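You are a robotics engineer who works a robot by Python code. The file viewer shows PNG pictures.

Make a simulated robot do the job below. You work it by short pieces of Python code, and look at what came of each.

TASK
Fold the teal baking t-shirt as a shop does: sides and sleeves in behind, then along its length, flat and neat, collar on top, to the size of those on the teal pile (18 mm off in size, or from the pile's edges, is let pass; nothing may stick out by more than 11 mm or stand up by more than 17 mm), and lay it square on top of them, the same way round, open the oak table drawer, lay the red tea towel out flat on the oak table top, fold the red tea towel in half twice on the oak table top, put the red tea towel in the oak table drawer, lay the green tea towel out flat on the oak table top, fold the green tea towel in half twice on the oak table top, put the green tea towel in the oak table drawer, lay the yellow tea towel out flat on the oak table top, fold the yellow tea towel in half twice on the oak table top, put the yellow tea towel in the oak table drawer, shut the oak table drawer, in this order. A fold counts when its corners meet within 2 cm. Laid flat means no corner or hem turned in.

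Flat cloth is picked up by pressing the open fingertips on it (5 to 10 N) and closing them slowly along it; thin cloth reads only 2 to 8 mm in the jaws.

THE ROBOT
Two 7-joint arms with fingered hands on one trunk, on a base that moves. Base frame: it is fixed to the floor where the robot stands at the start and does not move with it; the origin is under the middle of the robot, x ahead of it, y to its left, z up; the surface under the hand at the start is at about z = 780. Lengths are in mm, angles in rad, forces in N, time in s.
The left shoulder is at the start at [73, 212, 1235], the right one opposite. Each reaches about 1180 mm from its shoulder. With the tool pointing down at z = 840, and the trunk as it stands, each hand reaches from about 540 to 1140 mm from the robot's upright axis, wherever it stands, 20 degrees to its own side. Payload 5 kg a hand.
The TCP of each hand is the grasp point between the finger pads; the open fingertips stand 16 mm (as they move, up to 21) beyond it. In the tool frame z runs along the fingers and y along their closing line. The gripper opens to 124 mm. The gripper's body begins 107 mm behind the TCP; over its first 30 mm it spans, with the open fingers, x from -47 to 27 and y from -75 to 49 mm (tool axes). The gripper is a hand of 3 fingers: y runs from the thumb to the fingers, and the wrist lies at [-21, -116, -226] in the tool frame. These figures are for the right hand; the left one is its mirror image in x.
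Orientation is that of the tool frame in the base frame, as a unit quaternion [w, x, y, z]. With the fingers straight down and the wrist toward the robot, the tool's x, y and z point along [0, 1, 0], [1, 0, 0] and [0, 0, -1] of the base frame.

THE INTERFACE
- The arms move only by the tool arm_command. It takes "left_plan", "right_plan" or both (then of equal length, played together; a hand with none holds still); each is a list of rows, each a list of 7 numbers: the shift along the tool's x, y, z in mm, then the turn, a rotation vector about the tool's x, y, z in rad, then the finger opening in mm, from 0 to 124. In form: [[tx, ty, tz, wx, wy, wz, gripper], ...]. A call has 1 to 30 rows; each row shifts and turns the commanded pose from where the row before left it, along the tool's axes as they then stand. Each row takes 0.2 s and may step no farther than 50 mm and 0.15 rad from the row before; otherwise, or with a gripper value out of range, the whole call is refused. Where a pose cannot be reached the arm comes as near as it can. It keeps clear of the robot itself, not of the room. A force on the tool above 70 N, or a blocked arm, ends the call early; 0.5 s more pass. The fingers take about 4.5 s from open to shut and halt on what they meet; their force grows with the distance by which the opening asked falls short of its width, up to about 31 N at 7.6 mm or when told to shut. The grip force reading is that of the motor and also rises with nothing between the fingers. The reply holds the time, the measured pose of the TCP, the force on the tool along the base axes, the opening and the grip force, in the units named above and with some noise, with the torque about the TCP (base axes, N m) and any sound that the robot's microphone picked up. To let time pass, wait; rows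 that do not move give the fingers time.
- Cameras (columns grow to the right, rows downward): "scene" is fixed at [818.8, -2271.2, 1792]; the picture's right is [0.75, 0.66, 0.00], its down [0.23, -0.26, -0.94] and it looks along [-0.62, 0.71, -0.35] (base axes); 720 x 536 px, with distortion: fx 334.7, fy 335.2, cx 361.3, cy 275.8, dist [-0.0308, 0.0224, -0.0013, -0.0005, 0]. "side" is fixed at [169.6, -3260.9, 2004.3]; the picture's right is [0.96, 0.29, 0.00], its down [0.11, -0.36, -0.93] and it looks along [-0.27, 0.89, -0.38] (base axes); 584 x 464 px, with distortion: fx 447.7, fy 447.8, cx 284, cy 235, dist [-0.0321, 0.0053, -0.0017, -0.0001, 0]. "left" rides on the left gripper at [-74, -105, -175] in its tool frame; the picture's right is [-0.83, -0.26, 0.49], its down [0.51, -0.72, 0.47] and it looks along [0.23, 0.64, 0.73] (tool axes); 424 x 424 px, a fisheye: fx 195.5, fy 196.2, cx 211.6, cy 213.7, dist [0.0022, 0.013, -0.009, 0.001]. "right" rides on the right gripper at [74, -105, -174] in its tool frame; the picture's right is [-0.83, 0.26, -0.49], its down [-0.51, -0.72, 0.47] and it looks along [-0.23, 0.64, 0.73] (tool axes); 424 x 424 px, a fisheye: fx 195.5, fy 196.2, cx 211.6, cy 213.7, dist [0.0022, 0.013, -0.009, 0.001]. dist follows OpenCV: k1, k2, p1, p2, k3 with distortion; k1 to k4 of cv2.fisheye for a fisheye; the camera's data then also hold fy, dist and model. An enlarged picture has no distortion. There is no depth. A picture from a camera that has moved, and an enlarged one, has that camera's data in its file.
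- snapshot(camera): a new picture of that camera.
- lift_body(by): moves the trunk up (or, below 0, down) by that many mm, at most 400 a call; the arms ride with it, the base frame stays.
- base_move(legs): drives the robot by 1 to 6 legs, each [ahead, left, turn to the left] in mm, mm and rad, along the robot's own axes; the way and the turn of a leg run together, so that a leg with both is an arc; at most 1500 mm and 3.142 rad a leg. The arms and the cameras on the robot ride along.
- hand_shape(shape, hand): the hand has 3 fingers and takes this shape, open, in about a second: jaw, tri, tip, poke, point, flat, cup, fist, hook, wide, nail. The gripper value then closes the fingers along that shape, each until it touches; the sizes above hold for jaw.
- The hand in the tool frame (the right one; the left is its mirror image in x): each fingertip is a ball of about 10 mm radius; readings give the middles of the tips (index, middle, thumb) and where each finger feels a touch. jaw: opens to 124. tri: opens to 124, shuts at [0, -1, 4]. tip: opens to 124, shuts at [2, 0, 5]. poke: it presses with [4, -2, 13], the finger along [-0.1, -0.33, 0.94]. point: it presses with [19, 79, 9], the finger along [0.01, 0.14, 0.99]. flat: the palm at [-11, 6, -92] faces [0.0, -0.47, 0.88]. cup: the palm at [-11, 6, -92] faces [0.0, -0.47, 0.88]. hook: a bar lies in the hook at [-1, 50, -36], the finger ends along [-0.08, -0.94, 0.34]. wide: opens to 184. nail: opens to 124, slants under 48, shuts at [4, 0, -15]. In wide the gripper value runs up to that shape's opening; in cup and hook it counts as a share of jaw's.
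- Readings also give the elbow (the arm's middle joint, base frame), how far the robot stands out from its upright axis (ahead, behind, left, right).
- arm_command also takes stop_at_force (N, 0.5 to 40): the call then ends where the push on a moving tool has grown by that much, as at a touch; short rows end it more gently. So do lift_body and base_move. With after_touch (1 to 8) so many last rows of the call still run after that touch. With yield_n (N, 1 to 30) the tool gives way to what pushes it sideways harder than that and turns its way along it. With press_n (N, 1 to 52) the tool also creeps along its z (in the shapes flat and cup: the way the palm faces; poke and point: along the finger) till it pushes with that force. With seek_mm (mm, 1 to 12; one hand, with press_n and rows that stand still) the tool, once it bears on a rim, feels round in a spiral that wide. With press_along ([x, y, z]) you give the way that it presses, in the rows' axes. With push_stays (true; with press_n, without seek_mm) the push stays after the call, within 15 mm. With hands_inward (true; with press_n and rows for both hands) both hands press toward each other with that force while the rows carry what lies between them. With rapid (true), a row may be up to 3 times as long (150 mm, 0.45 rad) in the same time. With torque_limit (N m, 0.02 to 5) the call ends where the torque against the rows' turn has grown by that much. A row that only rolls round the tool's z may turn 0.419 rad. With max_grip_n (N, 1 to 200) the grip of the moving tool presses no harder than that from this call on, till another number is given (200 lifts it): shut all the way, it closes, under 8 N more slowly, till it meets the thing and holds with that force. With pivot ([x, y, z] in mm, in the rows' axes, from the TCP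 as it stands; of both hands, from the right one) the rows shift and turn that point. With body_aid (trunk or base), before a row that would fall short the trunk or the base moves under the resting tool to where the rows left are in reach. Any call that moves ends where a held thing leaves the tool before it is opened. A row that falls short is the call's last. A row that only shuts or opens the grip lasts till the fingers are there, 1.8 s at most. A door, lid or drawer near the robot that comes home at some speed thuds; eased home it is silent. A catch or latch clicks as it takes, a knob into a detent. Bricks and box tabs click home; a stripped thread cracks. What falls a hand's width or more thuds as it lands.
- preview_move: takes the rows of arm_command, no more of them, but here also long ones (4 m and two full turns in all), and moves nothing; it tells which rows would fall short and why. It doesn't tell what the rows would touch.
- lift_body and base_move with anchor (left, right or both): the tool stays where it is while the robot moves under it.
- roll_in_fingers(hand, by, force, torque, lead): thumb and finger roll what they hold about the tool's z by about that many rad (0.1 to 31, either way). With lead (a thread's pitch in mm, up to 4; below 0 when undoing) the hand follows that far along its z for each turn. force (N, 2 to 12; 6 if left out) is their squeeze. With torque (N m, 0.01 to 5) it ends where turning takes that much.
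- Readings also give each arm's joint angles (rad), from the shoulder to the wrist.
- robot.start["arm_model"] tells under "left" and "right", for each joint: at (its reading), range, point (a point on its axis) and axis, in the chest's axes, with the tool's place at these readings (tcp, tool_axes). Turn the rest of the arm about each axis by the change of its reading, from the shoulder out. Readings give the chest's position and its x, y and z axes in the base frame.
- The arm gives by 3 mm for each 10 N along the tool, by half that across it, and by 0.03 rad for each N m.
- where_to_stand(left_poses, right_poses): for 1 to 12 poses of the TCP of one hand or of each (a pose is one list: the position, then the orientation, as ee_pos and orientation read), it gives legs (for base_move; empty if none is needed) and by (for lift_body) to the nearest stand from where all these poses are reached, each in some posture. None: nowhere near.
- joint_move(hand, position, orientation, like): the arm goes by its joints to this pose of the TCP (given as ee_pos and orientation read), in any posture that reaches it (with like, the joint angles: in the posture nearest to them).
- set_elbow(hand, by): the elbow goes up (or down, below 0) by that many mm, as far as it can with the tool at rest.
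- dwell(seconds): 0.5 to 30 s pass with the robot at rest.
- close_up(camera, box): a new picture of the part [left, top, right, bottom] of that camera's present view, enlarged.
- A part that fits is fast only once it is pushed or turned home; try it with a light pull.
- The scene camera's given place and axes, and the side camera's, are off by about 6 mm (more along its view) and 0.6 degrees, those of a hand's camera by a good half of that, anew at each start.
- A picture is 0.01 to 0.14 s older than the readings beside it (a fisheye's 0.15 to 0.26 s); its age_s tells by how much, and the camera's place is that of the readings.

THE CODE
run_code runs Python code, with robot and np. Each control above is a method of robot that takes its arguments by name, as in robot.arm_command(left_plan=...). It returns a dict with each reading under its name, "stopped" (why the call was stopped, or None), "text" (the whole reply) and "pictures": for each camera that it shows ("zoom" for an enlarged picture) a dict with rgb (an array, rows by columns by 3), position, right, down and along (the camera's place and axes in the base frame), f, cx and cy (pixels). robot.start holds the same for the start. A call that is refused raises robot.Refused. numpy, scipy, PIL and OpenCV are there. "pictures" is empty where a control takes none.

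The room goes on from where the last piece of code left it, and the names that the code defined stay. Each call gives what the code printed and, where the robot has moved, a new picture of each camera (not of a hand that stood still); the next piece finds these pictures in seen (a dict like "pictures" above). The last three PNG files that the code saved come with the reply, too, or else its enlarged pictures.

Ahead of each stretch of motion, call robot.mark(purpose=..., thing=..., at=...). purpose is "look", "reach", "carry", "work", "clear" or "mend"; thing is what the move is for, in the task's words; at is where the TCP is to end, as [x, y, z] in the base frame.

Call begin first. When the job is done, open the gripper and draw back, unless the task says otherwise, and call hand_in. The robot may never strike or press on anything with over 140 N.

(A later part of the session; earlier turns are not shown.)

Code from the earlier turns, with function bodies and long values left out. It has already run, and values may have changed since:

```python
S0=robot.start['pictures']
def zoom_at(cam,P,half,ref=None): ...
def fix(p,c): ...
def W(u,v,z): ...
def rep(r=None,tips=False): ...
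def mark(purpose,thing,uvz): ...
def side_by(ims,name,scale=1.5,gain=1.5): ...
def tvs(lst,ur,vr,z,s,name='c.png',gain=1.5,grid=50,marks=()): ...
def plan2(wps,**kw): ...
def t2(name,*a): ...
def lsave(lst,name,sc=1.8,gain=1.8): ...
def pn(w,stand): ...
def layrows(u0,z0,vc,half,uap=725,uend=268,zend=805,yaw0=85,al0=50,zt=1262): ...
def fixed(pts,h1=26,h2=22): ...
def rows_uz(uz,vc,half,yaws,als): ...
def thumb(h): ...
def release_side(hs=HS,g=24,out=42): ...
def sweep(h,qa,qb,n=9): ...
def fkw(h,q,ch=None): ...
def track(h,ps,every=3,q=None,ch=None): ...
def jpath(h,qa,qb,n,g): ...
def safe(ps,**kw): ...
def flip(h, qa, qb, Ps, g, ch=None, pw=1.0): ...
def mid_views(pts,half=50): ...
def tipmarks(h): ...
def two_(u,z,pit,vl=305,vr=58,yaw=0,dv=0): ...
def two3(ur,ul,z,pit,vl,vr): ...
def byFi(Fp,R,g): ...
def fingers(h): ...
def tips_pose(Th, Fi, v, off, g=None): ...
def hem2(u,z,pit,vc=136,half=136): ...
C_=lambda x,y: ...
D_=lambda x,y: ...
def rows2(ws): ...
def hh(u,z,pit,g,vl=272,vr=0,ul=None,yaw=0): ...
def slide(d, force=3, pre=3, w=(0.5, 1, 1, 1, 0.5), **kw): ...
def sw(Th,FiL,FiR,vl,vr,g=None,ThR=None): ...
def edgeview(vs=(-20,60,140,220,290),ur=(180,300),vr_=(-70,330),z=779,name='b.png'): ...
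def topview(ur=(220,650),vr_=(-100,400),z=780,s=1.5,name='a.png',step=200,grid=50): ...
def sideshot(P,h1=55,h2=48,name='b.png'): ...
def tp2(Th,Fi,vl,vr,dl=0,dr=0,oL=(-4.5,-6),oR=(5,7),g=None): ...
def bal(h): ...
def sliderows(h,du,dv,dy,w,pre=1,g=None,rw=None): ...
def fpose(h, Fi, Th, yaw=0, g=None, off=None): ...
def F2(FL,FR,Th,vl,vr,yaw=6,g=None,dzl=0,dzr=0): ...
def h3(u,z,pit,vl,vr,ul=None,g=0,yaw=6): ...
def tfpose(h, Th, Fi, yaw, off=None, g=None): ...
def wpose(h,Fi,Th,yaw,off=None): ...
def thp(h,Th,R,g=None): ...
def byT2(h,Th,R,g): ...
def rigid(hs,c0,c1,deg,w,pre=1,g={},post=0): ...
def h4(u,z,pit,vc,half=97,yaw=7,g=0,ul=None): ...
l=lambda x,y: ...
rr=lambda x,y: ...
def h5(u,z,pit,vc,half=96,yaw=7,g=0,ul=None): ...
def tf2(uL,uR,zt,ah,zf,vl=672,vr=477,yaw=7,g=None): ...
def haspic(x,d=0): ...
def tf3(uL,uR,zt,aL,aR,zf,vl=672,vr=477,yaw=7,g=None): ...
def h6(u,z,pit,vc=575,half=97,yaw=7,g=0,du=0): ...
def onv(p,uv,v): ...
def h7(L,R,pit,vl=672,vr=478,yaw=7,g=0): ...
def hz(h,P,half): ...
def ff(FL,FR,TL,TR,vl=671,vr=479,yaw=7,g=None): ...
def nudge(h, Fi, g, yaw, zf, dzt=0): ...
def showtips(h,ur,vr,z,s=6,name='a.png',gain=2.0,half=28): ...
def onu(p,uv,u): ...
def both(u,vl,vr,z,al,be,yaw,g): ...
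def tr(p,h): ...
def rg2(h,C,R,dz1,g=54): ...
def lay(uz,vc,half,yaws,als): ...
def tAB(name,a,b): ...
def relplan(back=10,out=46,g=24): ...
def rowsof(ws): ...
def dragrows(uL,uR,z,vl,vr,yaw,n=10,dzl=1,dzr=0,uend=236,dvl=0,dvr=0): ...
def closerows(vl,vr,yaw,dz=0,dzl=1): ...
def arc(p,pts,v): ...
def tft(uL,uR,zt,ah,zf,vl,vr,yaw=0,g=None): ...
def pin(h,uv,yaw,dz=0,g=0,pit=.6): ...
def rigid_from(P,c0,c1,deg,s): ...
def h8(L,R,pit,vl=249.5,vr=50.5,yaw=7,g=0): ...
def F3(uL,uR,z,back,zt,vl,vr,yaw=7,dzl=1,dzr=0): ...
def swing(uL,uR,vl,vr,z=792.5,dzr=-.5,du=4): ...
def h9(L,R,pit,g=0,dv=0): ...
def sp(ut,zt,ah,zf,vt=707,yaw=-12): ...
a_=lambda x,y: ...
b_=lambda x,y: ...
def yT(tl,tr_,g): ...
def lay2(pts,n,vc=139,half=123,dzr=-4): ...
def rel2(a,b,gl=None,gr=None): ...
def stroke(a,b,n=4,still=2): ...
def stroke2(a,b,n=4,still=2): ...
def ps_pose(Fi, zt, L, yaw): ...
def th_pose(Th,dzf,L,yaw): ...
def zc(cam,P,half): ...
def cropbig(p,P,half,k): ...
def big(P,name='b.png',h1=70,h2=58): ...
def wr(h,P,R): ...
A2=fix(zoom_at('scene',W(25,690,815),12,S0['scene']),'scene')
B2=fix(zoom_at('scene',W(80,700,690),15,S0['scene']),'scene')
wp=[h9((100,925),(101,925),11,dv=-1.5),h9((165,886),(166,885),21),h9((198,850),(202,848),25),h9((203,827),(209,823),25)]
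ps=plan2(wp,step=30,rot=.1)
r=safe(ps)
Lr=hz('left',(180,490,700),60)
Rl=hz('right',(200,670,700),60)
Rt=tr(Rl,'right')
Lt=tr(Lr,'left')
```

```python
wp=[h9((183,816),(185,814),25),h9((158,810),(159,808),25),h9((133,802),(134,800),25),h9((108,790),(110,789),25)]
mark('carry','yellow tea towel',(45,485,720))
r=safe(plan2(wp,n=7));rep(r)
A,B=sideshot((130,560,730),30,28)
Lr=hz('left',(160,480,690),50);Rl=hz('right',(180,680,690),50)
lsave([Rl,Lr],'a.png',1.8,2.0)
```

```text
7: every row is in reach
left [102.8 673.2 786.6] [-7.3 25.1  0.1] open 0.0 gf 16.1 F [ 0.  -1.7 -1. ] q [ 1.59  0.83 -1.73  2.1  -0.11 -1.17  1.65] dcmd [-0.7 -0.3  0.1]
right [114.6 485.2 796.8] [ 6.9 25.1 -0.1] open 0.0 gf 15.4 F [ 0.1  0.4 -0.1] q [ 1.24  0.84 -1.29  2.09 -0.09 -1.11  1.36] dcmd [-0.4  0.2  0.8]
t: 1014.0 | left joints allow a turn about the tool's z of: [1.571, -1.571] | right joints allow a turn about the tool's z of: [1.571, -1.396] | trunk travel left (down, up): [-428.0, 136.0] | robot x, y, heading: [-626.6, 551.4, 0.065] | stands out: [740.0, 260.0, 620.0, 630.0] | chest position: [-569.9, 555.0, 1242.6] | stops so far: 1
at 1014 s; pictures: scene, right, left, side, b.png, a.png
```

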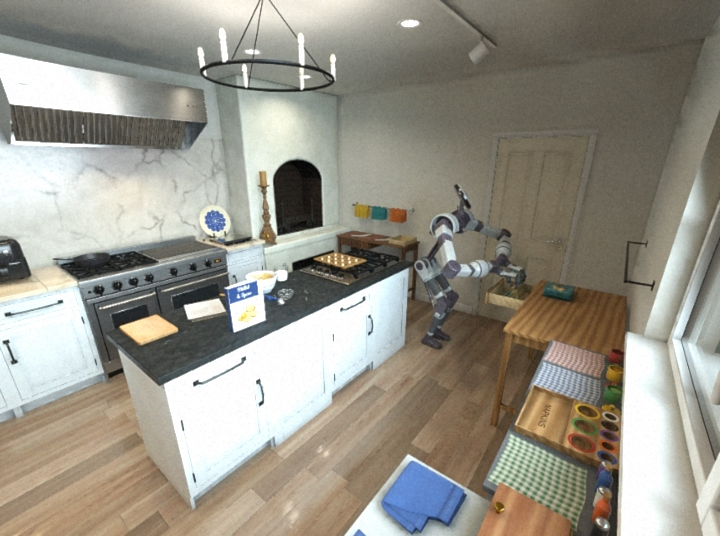

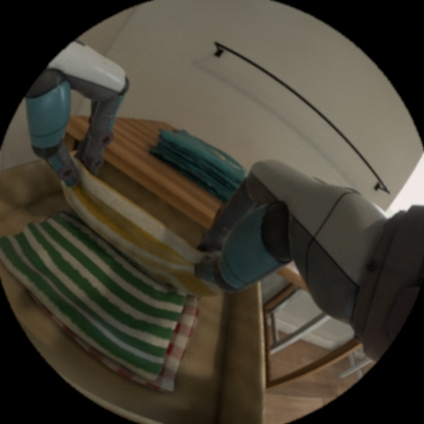

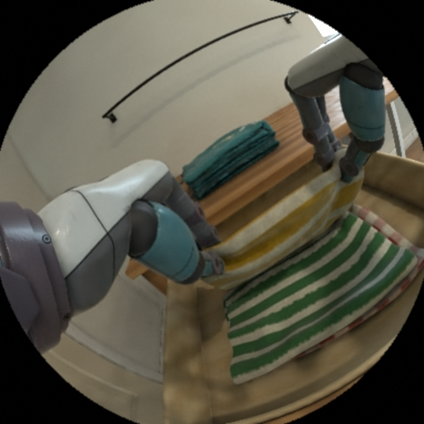

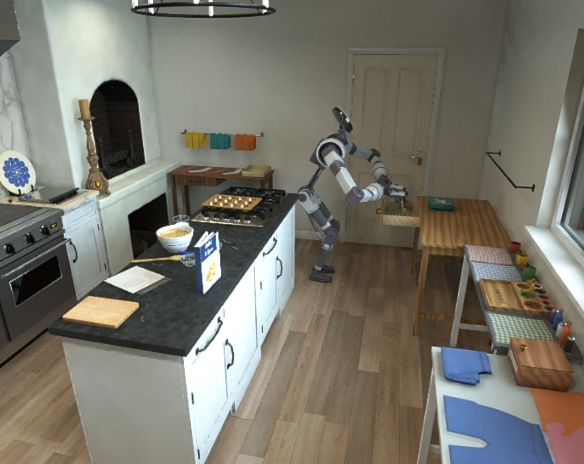

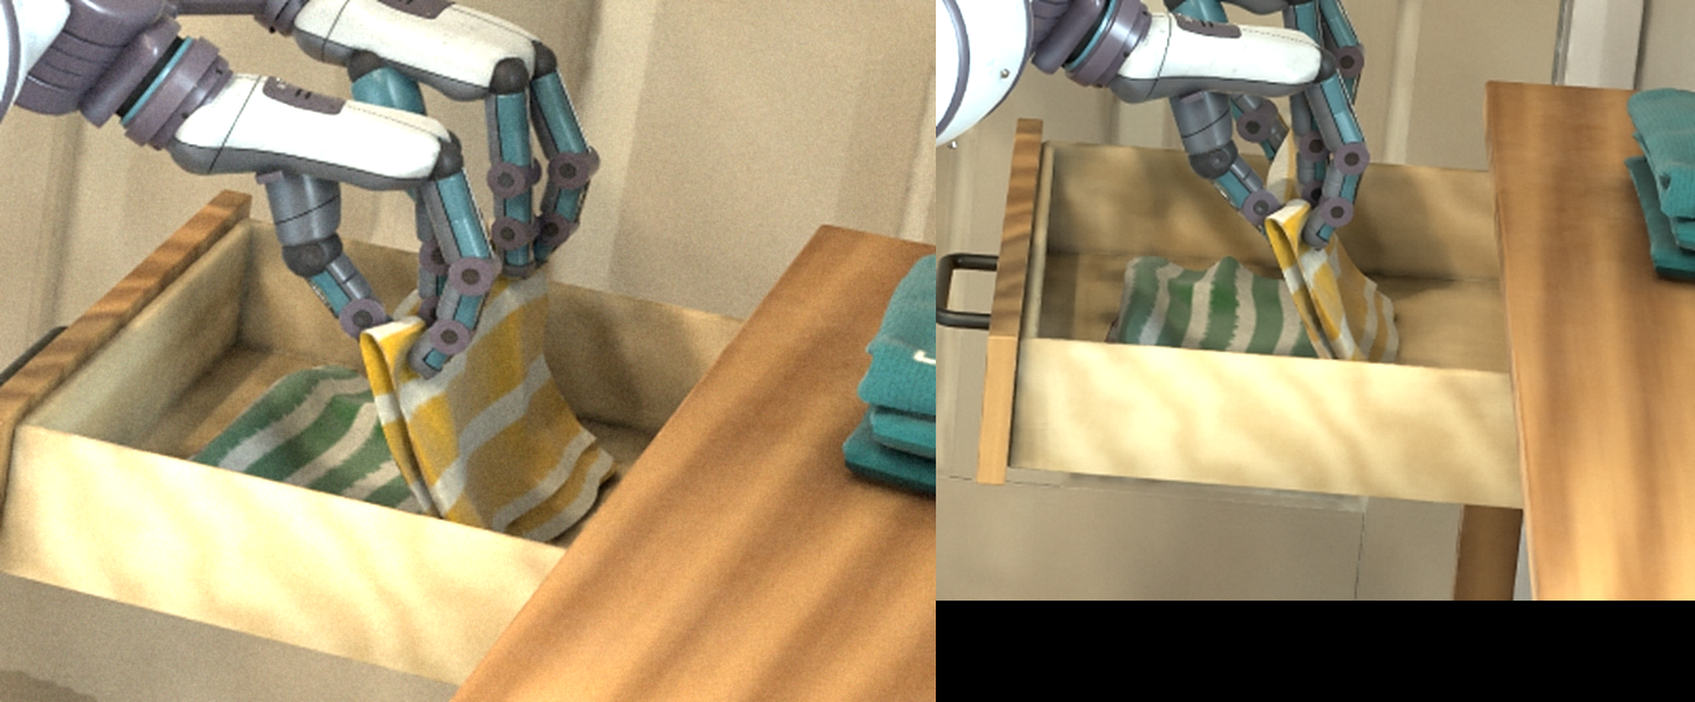

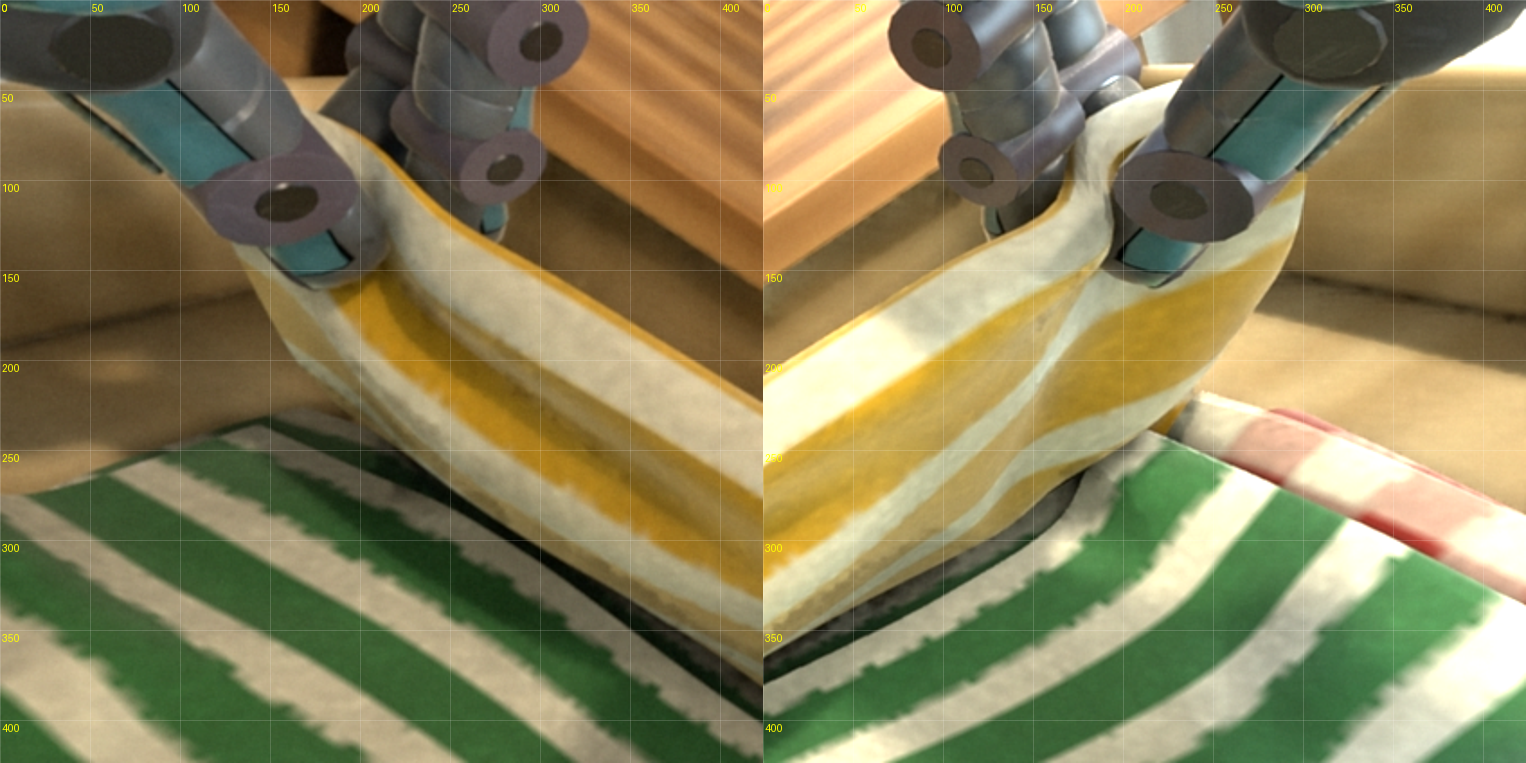

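```python
wp=[h9((83,773),(85,773),24),h9((60,752),(62,753),22),h9((43,733),(45,735),19),h9((35,719),(37,722),16)]
r=safe(plan2(wp,n=7));rep(r,True)
A,B=sideshot((100,560,710),28,26)
Lr=hz('left',(60,480,705),55);Rl=hz('right',(70,680,705),55)
lsave([Rl,Lr],'a.png',1.8,2.0)
```

```text
7: every row is in reach
left [ 30.  673.4 716. ] [-7.2 16.4 -0. ] open 0.0 gf 16.3 F [ 0.1 -1.6 -0.7] q [ 1.52  0.82 -1.79  2.13 -0.07 -1.2   1.66] dcmd [-0.5 -0.1  0.5]
    tips [[-9.0, 6.8, 5.4], [15.6, 6.5, 6.5], [-1.0, -13.7, 4.8]] [[36.9, 663.5, 712.7], [40.0, 687.9, 711.6], [18.2, 673.9, 707.5]]
right [ 41.4 485.6 728.6] [ 6.9 16.1 -0.1] open 0.0 gf 15.9 F [0.2 0.2 0.3] q [ 1.17  0.85 -1.34  2.13 -0.05 -1.16  1.36] dcmd [-0.6  0.6 -0.4]
    tips [[7.8, 4.5, 5.1], [-14.7, 2.5, 5.1], [1.2, -15.4, 3.7]] [[46.1, 494.0, 724.9], [46.9, 471.5, 724.4], [27.5, 485.1, 720.8]]
t: 1015.9 | left joints allow a turn about the tool's z of: [1.571, -1.222] | right joints allow a turn about the tool's z of: [1.222, -1.396] | trunk travel left (down, up): [-428.0, 136.0] | robot x, y, heading: [-626.6, 551.3, 0.065] | stands out: [680.0, 260.0, 620.0, 630.0] | chest position: [-570.0, 555.0, 1242.5] | stops so far: 1
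at 1016 s; pictures: scene, right, left, side, b.png, a.png
```

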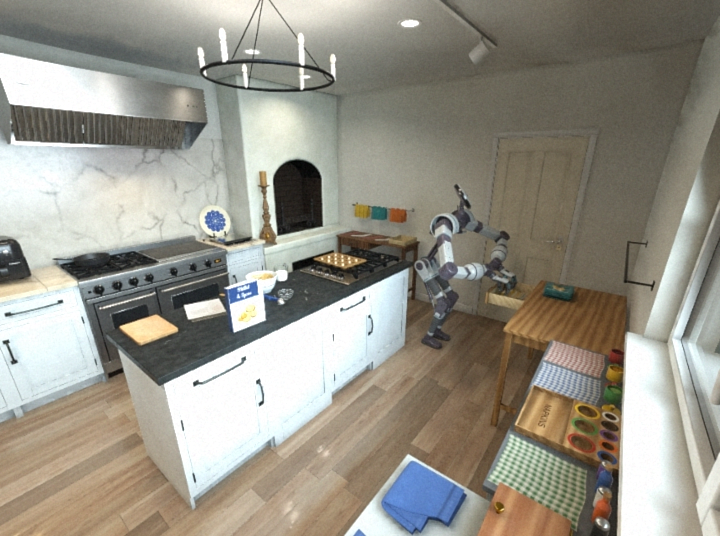

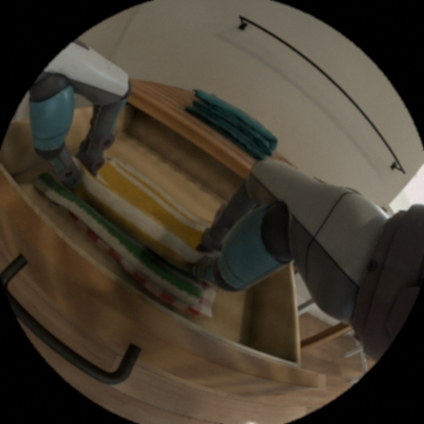

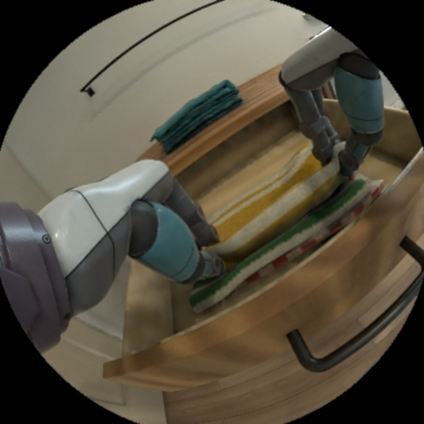

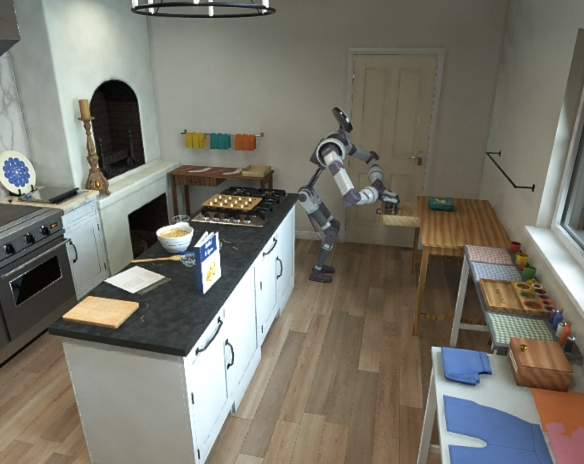

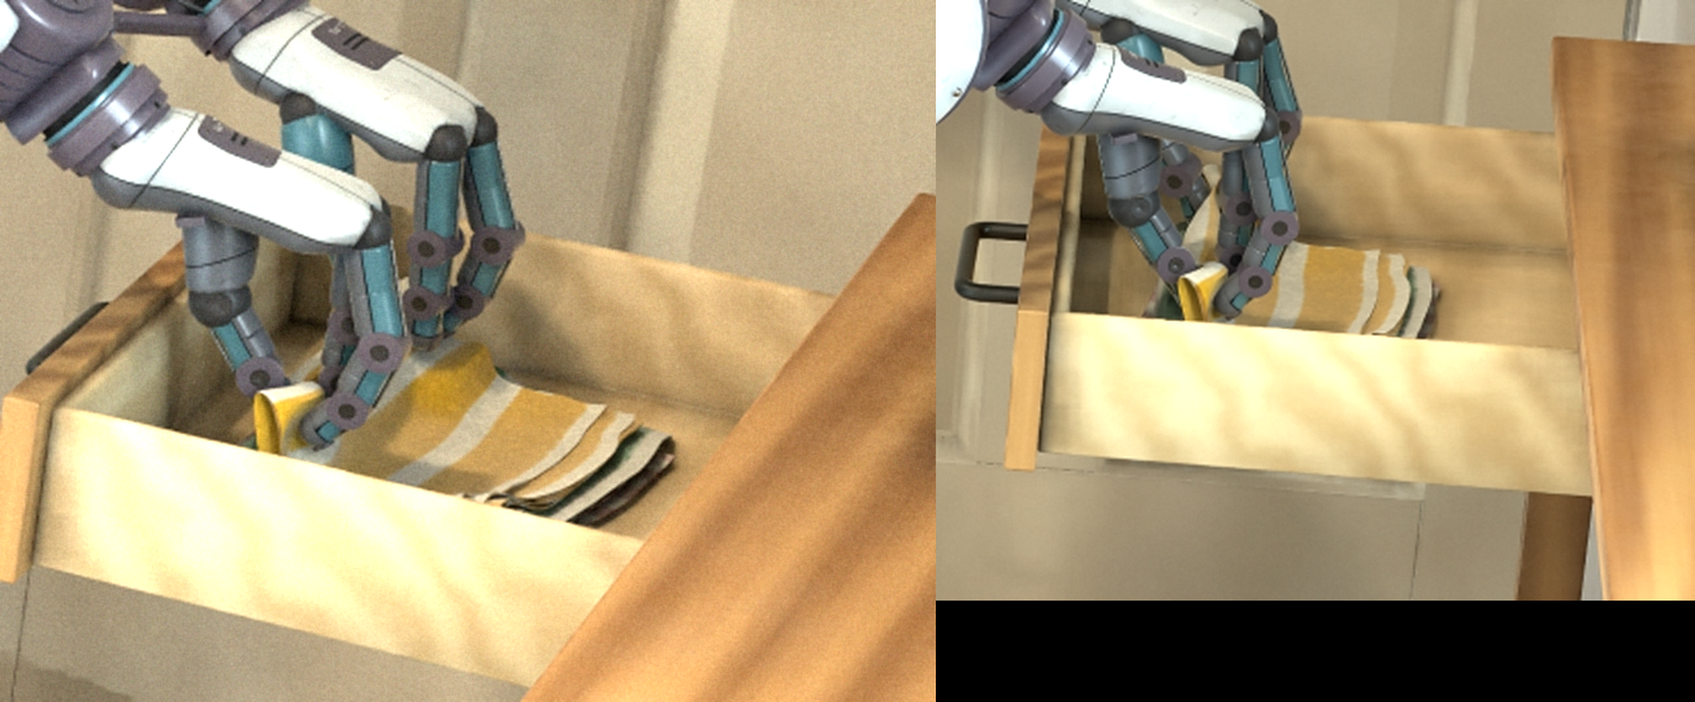

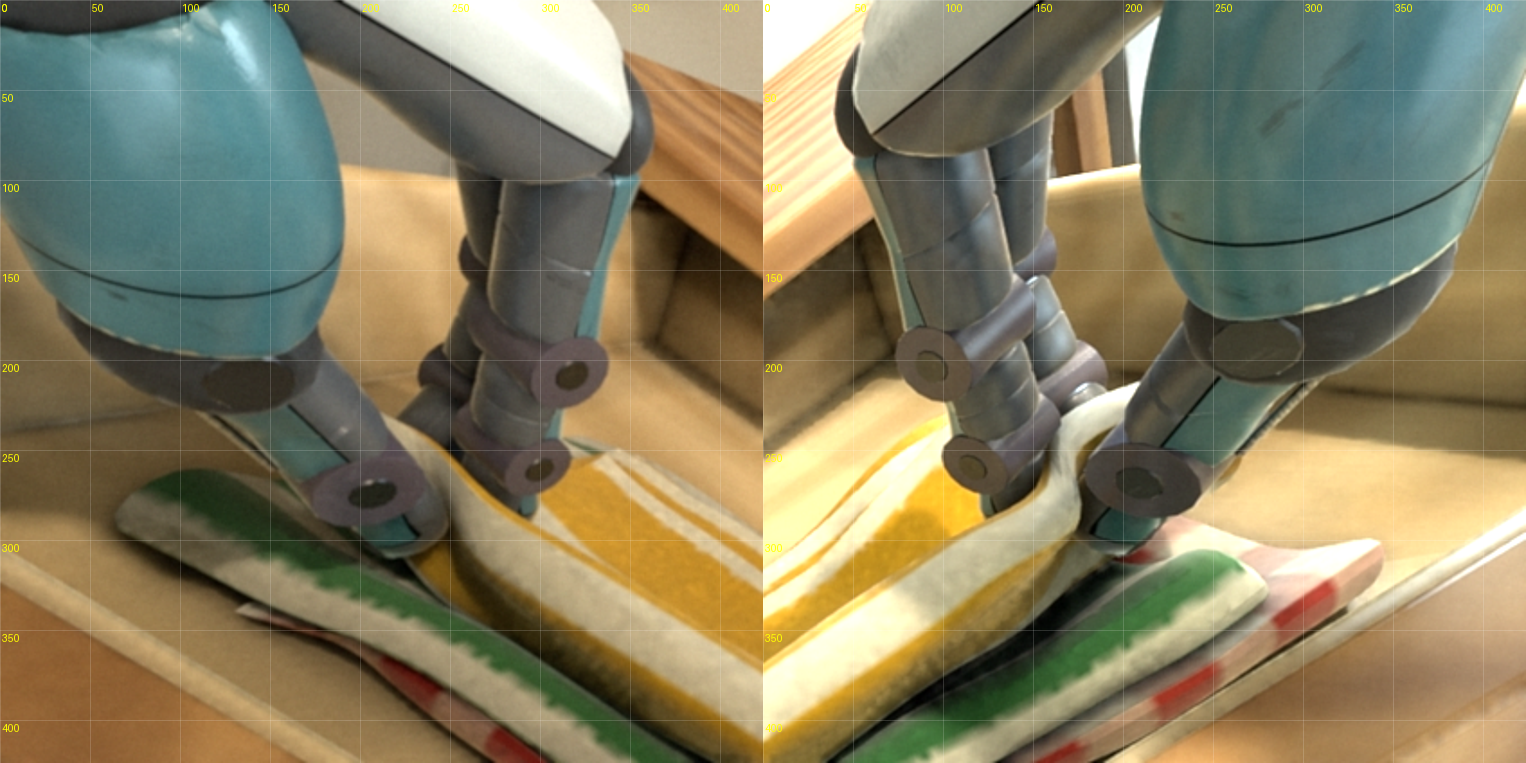

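```python
A2=fix(zoom_at('scene',W(150,660,690),11,S0['scene']),'scene');B2=fix(zoom_at('side',W(120,680,690),13,S0['side']),'side')
side_by([A2,B2],'b.png',1.3,1.9)
tAB('yel L1',(604,405),(1378,250));tAB('yel L2',(634,414),(1402,255));tAB('green L2',(668,436),(1428,268))
Lr=hz('left',(130,470,700),30);Rl=hz('right',(140,690,690),25)
lsave([Rl,Lr],'a.png',1.8,2.0)
```

```text
yel L1 [132.5 685.8 686.9] [0.1, 0.1]
yel L2 [147.2 688.2 684.4] [0.3, 0.3]
green L2 [163.9 695.2 674.3] [0.2, 0.2]
at 1016 s; pictures: b.png, a.png
```

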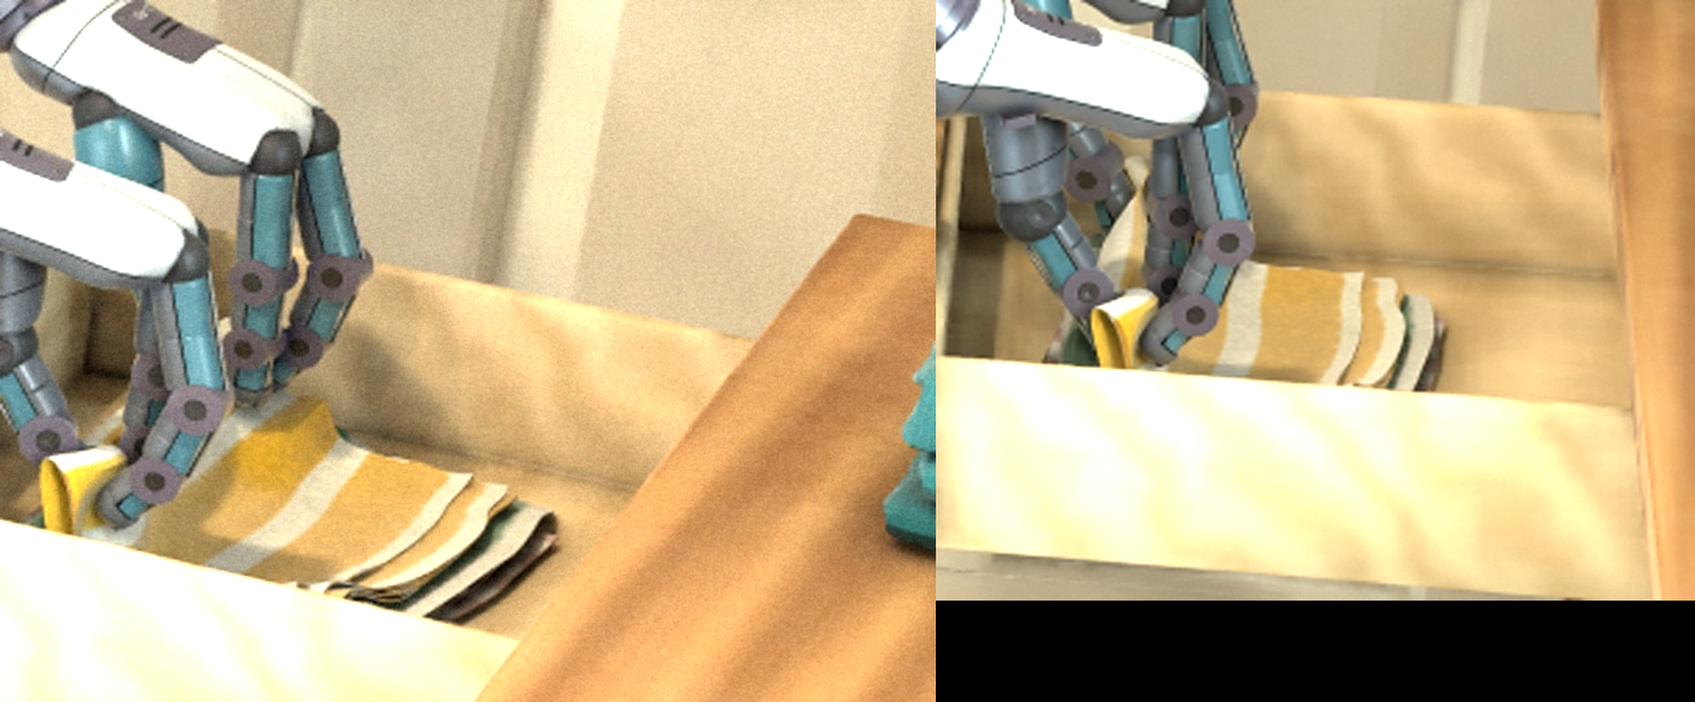

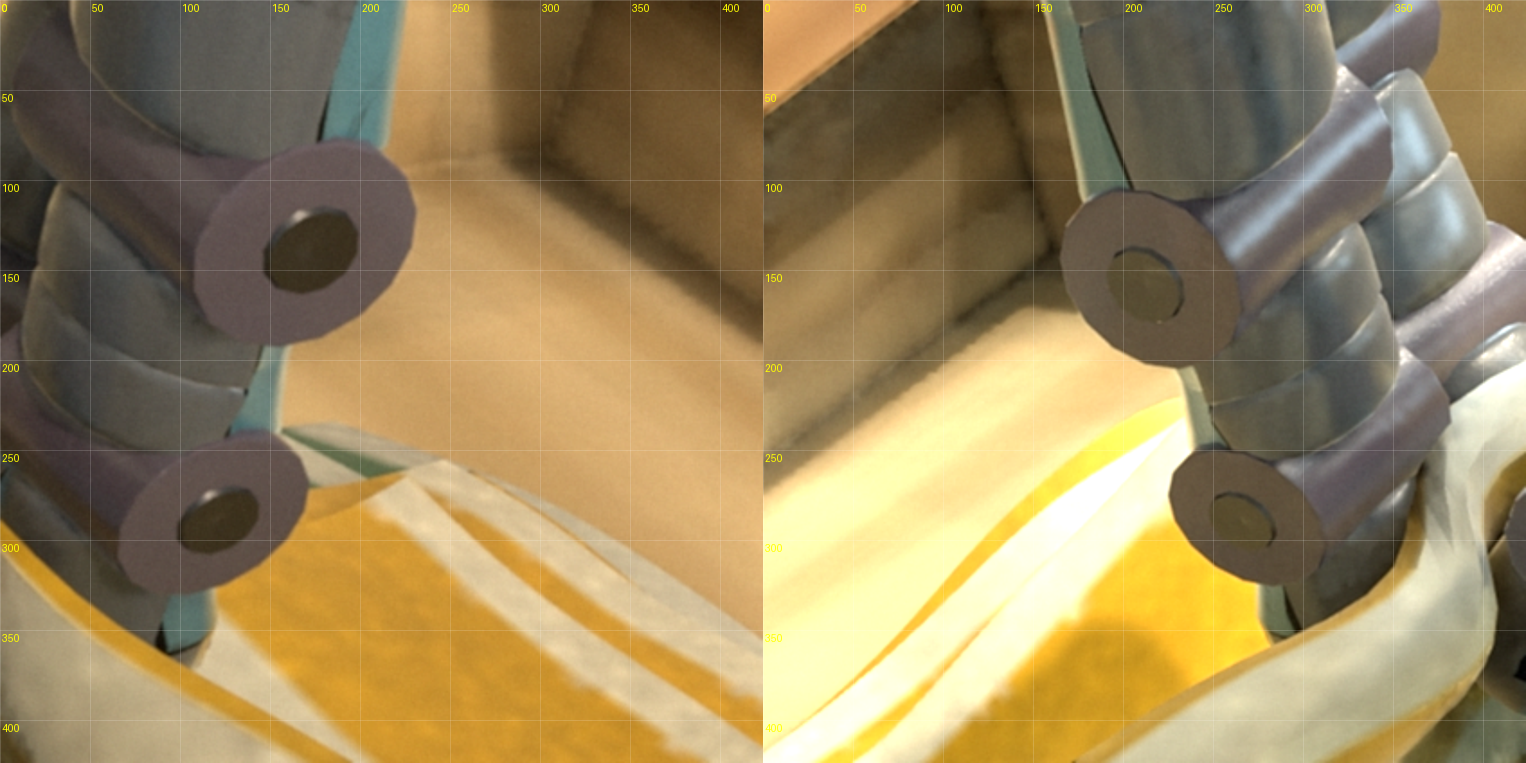

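```python
wp=[ff((45,709),(44,712),(10,711),(10,714),672,485),ff((47,705),(46,708),(-9,717),(-9,720),672,485)]
mark('clear','yellow tea towel',(30,485,770))
ps=plan2(wp,n=7)
print([round(p[2],1) for p in ps['left']])
r=safe(ps,max_grip_n=16);rep(r,True)
A,B=sideshot((90,600,705),22,20)
Lr=hz('left',(40,480,705),50);Rl=hz('right',(50,680,705),50)
lsave([Rl,Lr],'a.png',1.8,2.0)
```

```text
[1.9, 5.8, 9.6, 13.5, 23.1, 32.7, 37.2]
7: every row is in reach
left [ 14.6 678.1 712. ] [ -7.  -12.1  -0.1] open 31.4 gf 0.0 F [-0.4 -0.5 -1. ] q [ 1.69  0.77 -1.77  2.01  0.68 -1.16  1.36] dcmd [-0.8 -0.2  0.4]
    tips [[-7.6, 26.3, 5.3], [16.1, 27.0, 5.1], [1.3, -28.5, 3.5]] [[38.1, 667.5, 701.3], [41.7, 691.0, 701.3], [-13.7, 682.9, 714.5]]
right [ 23.9 479.7 725.3] [  7.1 -12.4   0.2] open 30.7 gf 0.1 F [ 0.2 -0.7  0.2] q [ 1.34  0.8  -1.32  2.01  0.64 -1.32  1.1 ] dcmd [-0.5 -0.   0.2]
    tips [[7.7, 27.1, 5.5], [-16.4, 27.2, 5.2], [-0.6, -27.9, 4.4]] [[48.0, 490.5, 714.1], [51.2, 466.6, 714.3], [-4.0, 475.6, 727.0]]
t: 1017.7 | left joints allow a turn about the tool's z of: [4.014, -1.92] | right joints allow a turn about the tool's z of: [1.92, -3.84] | trunk travel left (down, up): [-428.0, 136.0] | robot x, y, heading: [-626.7, 551.4, 0.065] | stands out: [700.0, 260.0, 600.0, 610.0] | chest position: [-570.2, 555.2, 1243.1] | stops so far: 1
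at 1018 s; pictures: scene, right, left, side, b.png, a.png
```

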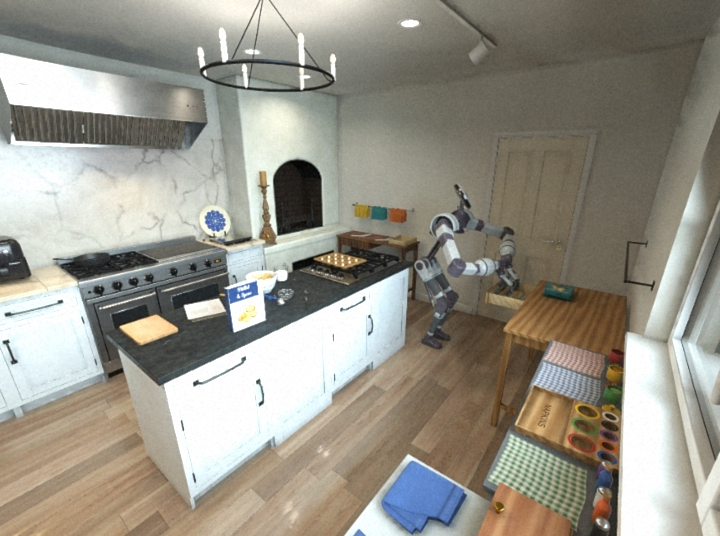

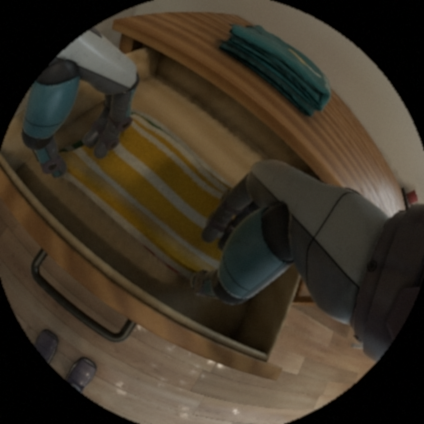

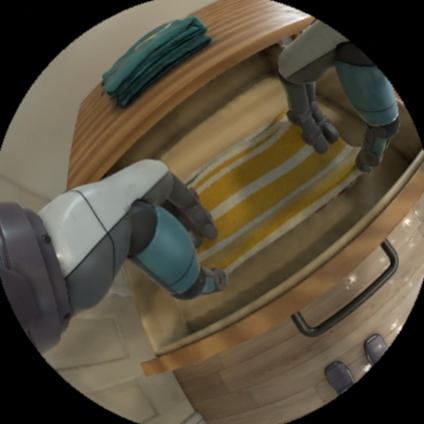

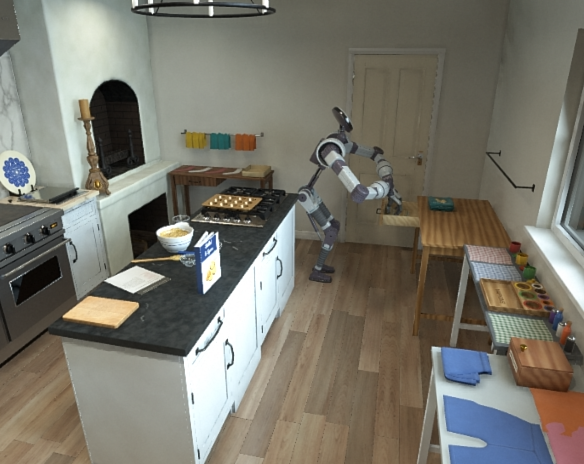

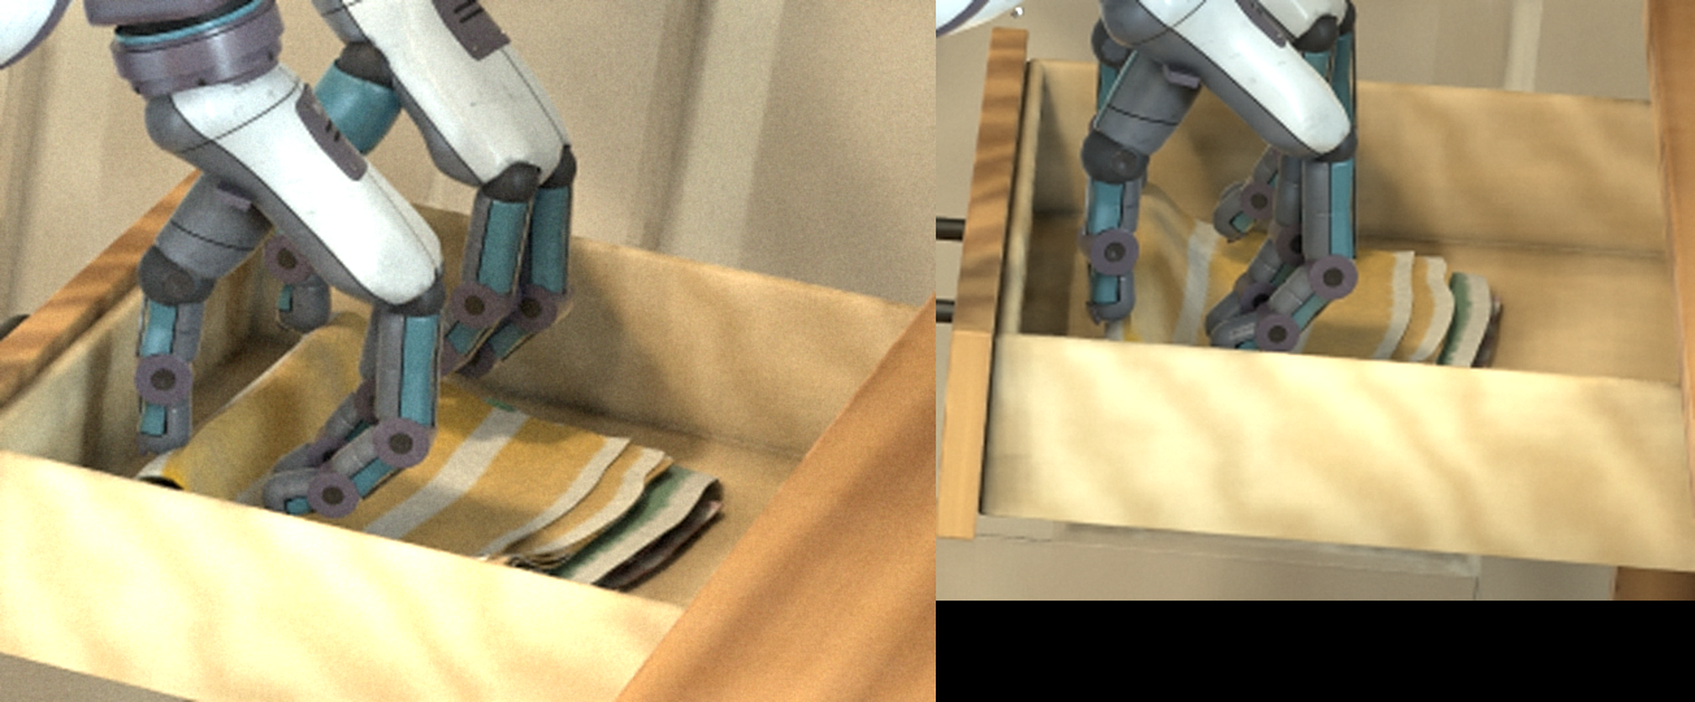

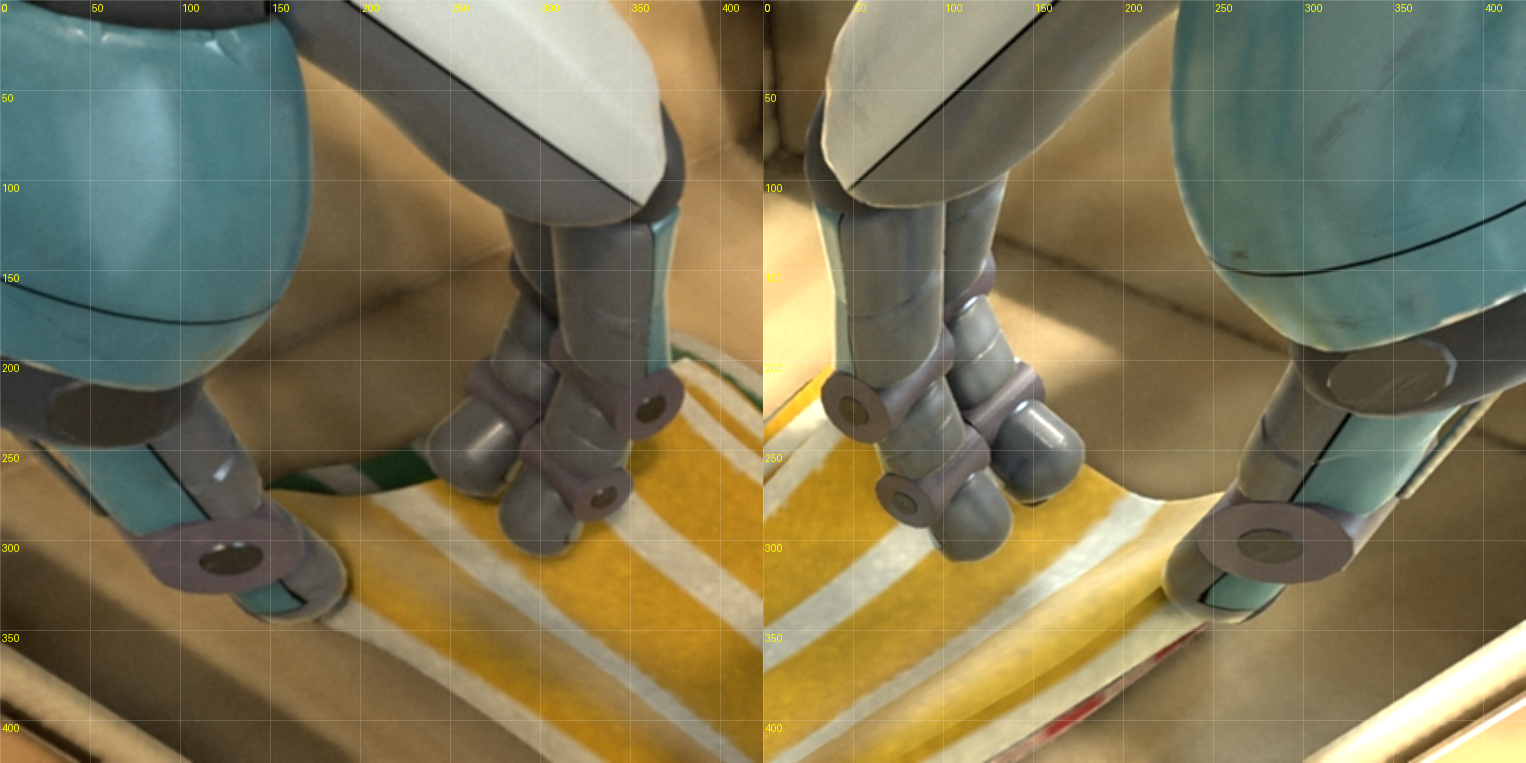

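```python
wp=[ff((47,722),(46,725),(-11,735),(-11,738),672,485),ff((75,756),(72,758),(17,762),(14,764),671,484),ff((128,762),(118,766),(70,762),(60,766),670,482)]
mark('clear','yellow tea towel',wp[-1]['left'][0])
ps=plan2(wp,n=7)
r=safe(ps);rep(r,True)
A,B=sideshot((120,640,695),17,16)
Lr=hz('left',(135,460,695),25);Rl=hz('right',(140,700,685),22)
lsave([Rl,Lr],'a.png',1.8,2.0)
Lw=hz('left',(80,560,695),85);Rw=hz('right',(80,600,695),85)
tvs([tr(Lw,'left'),tr(Rw,'right')],(-50,220),(400,770),692,2.1,'c.png',2.0)
```

```text
7: every row is in reach
left [ 94.3 676.7 763.4] [-7.1  0.1 -0.1] open 39.2 gf 0.1 F [-0.6 -0.3 -0.5] q [ 1.73  0.78 -1.73  1.99  0.54 -1.12  1.39] dcmd [-0.2  0.2  0.7]
    tips [[-9.2, 29.2, 5.5], [16.3, 28.9, 4.8], [0.0, -30.6, 3.0]] [[122.2, 664.0, 758.0], [125.0, 689.3, 758.6], [64.0, 680.5, 760.4]]
right [ 93.5 476.3 777.8] [ 7.2 -0.3 -0.1] open 36.6 gf 0.1 F [-0.1 -0.7  0.3] q [ 1.4   0.81 -1.29  2.01  0.52 -1.24  1.11] dcmd [-0.5 -0.1  0.6]
    tips [[7.8, 28.8, 4.8], [-16.7, 29.1, 6.0], [-0.1, -30.3, 4.1]] [[121.1, 487.7, 772.8], [124.4, 463.4, 771.7], [63.4, 472.4, 773.9]]
t: 1020.1 | left joints allow a turn about the tool's z of: [0.873, -1.92] | right joints allow a turn about the tool's z of: [1.92, -4.014] | trunk travel left (down, up): [-428.0, 136.0] | robot x, y, heading: [-626.6, 551.4, 0.065] | stands out: [770.0, 260.0, 600.0, 620.0] | chest position: [-569.9, 555.3, 1242.1] | stops so far: 1
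at 1020 s; pictures: scene, right, left, side, b.png, a.png, c.png
```

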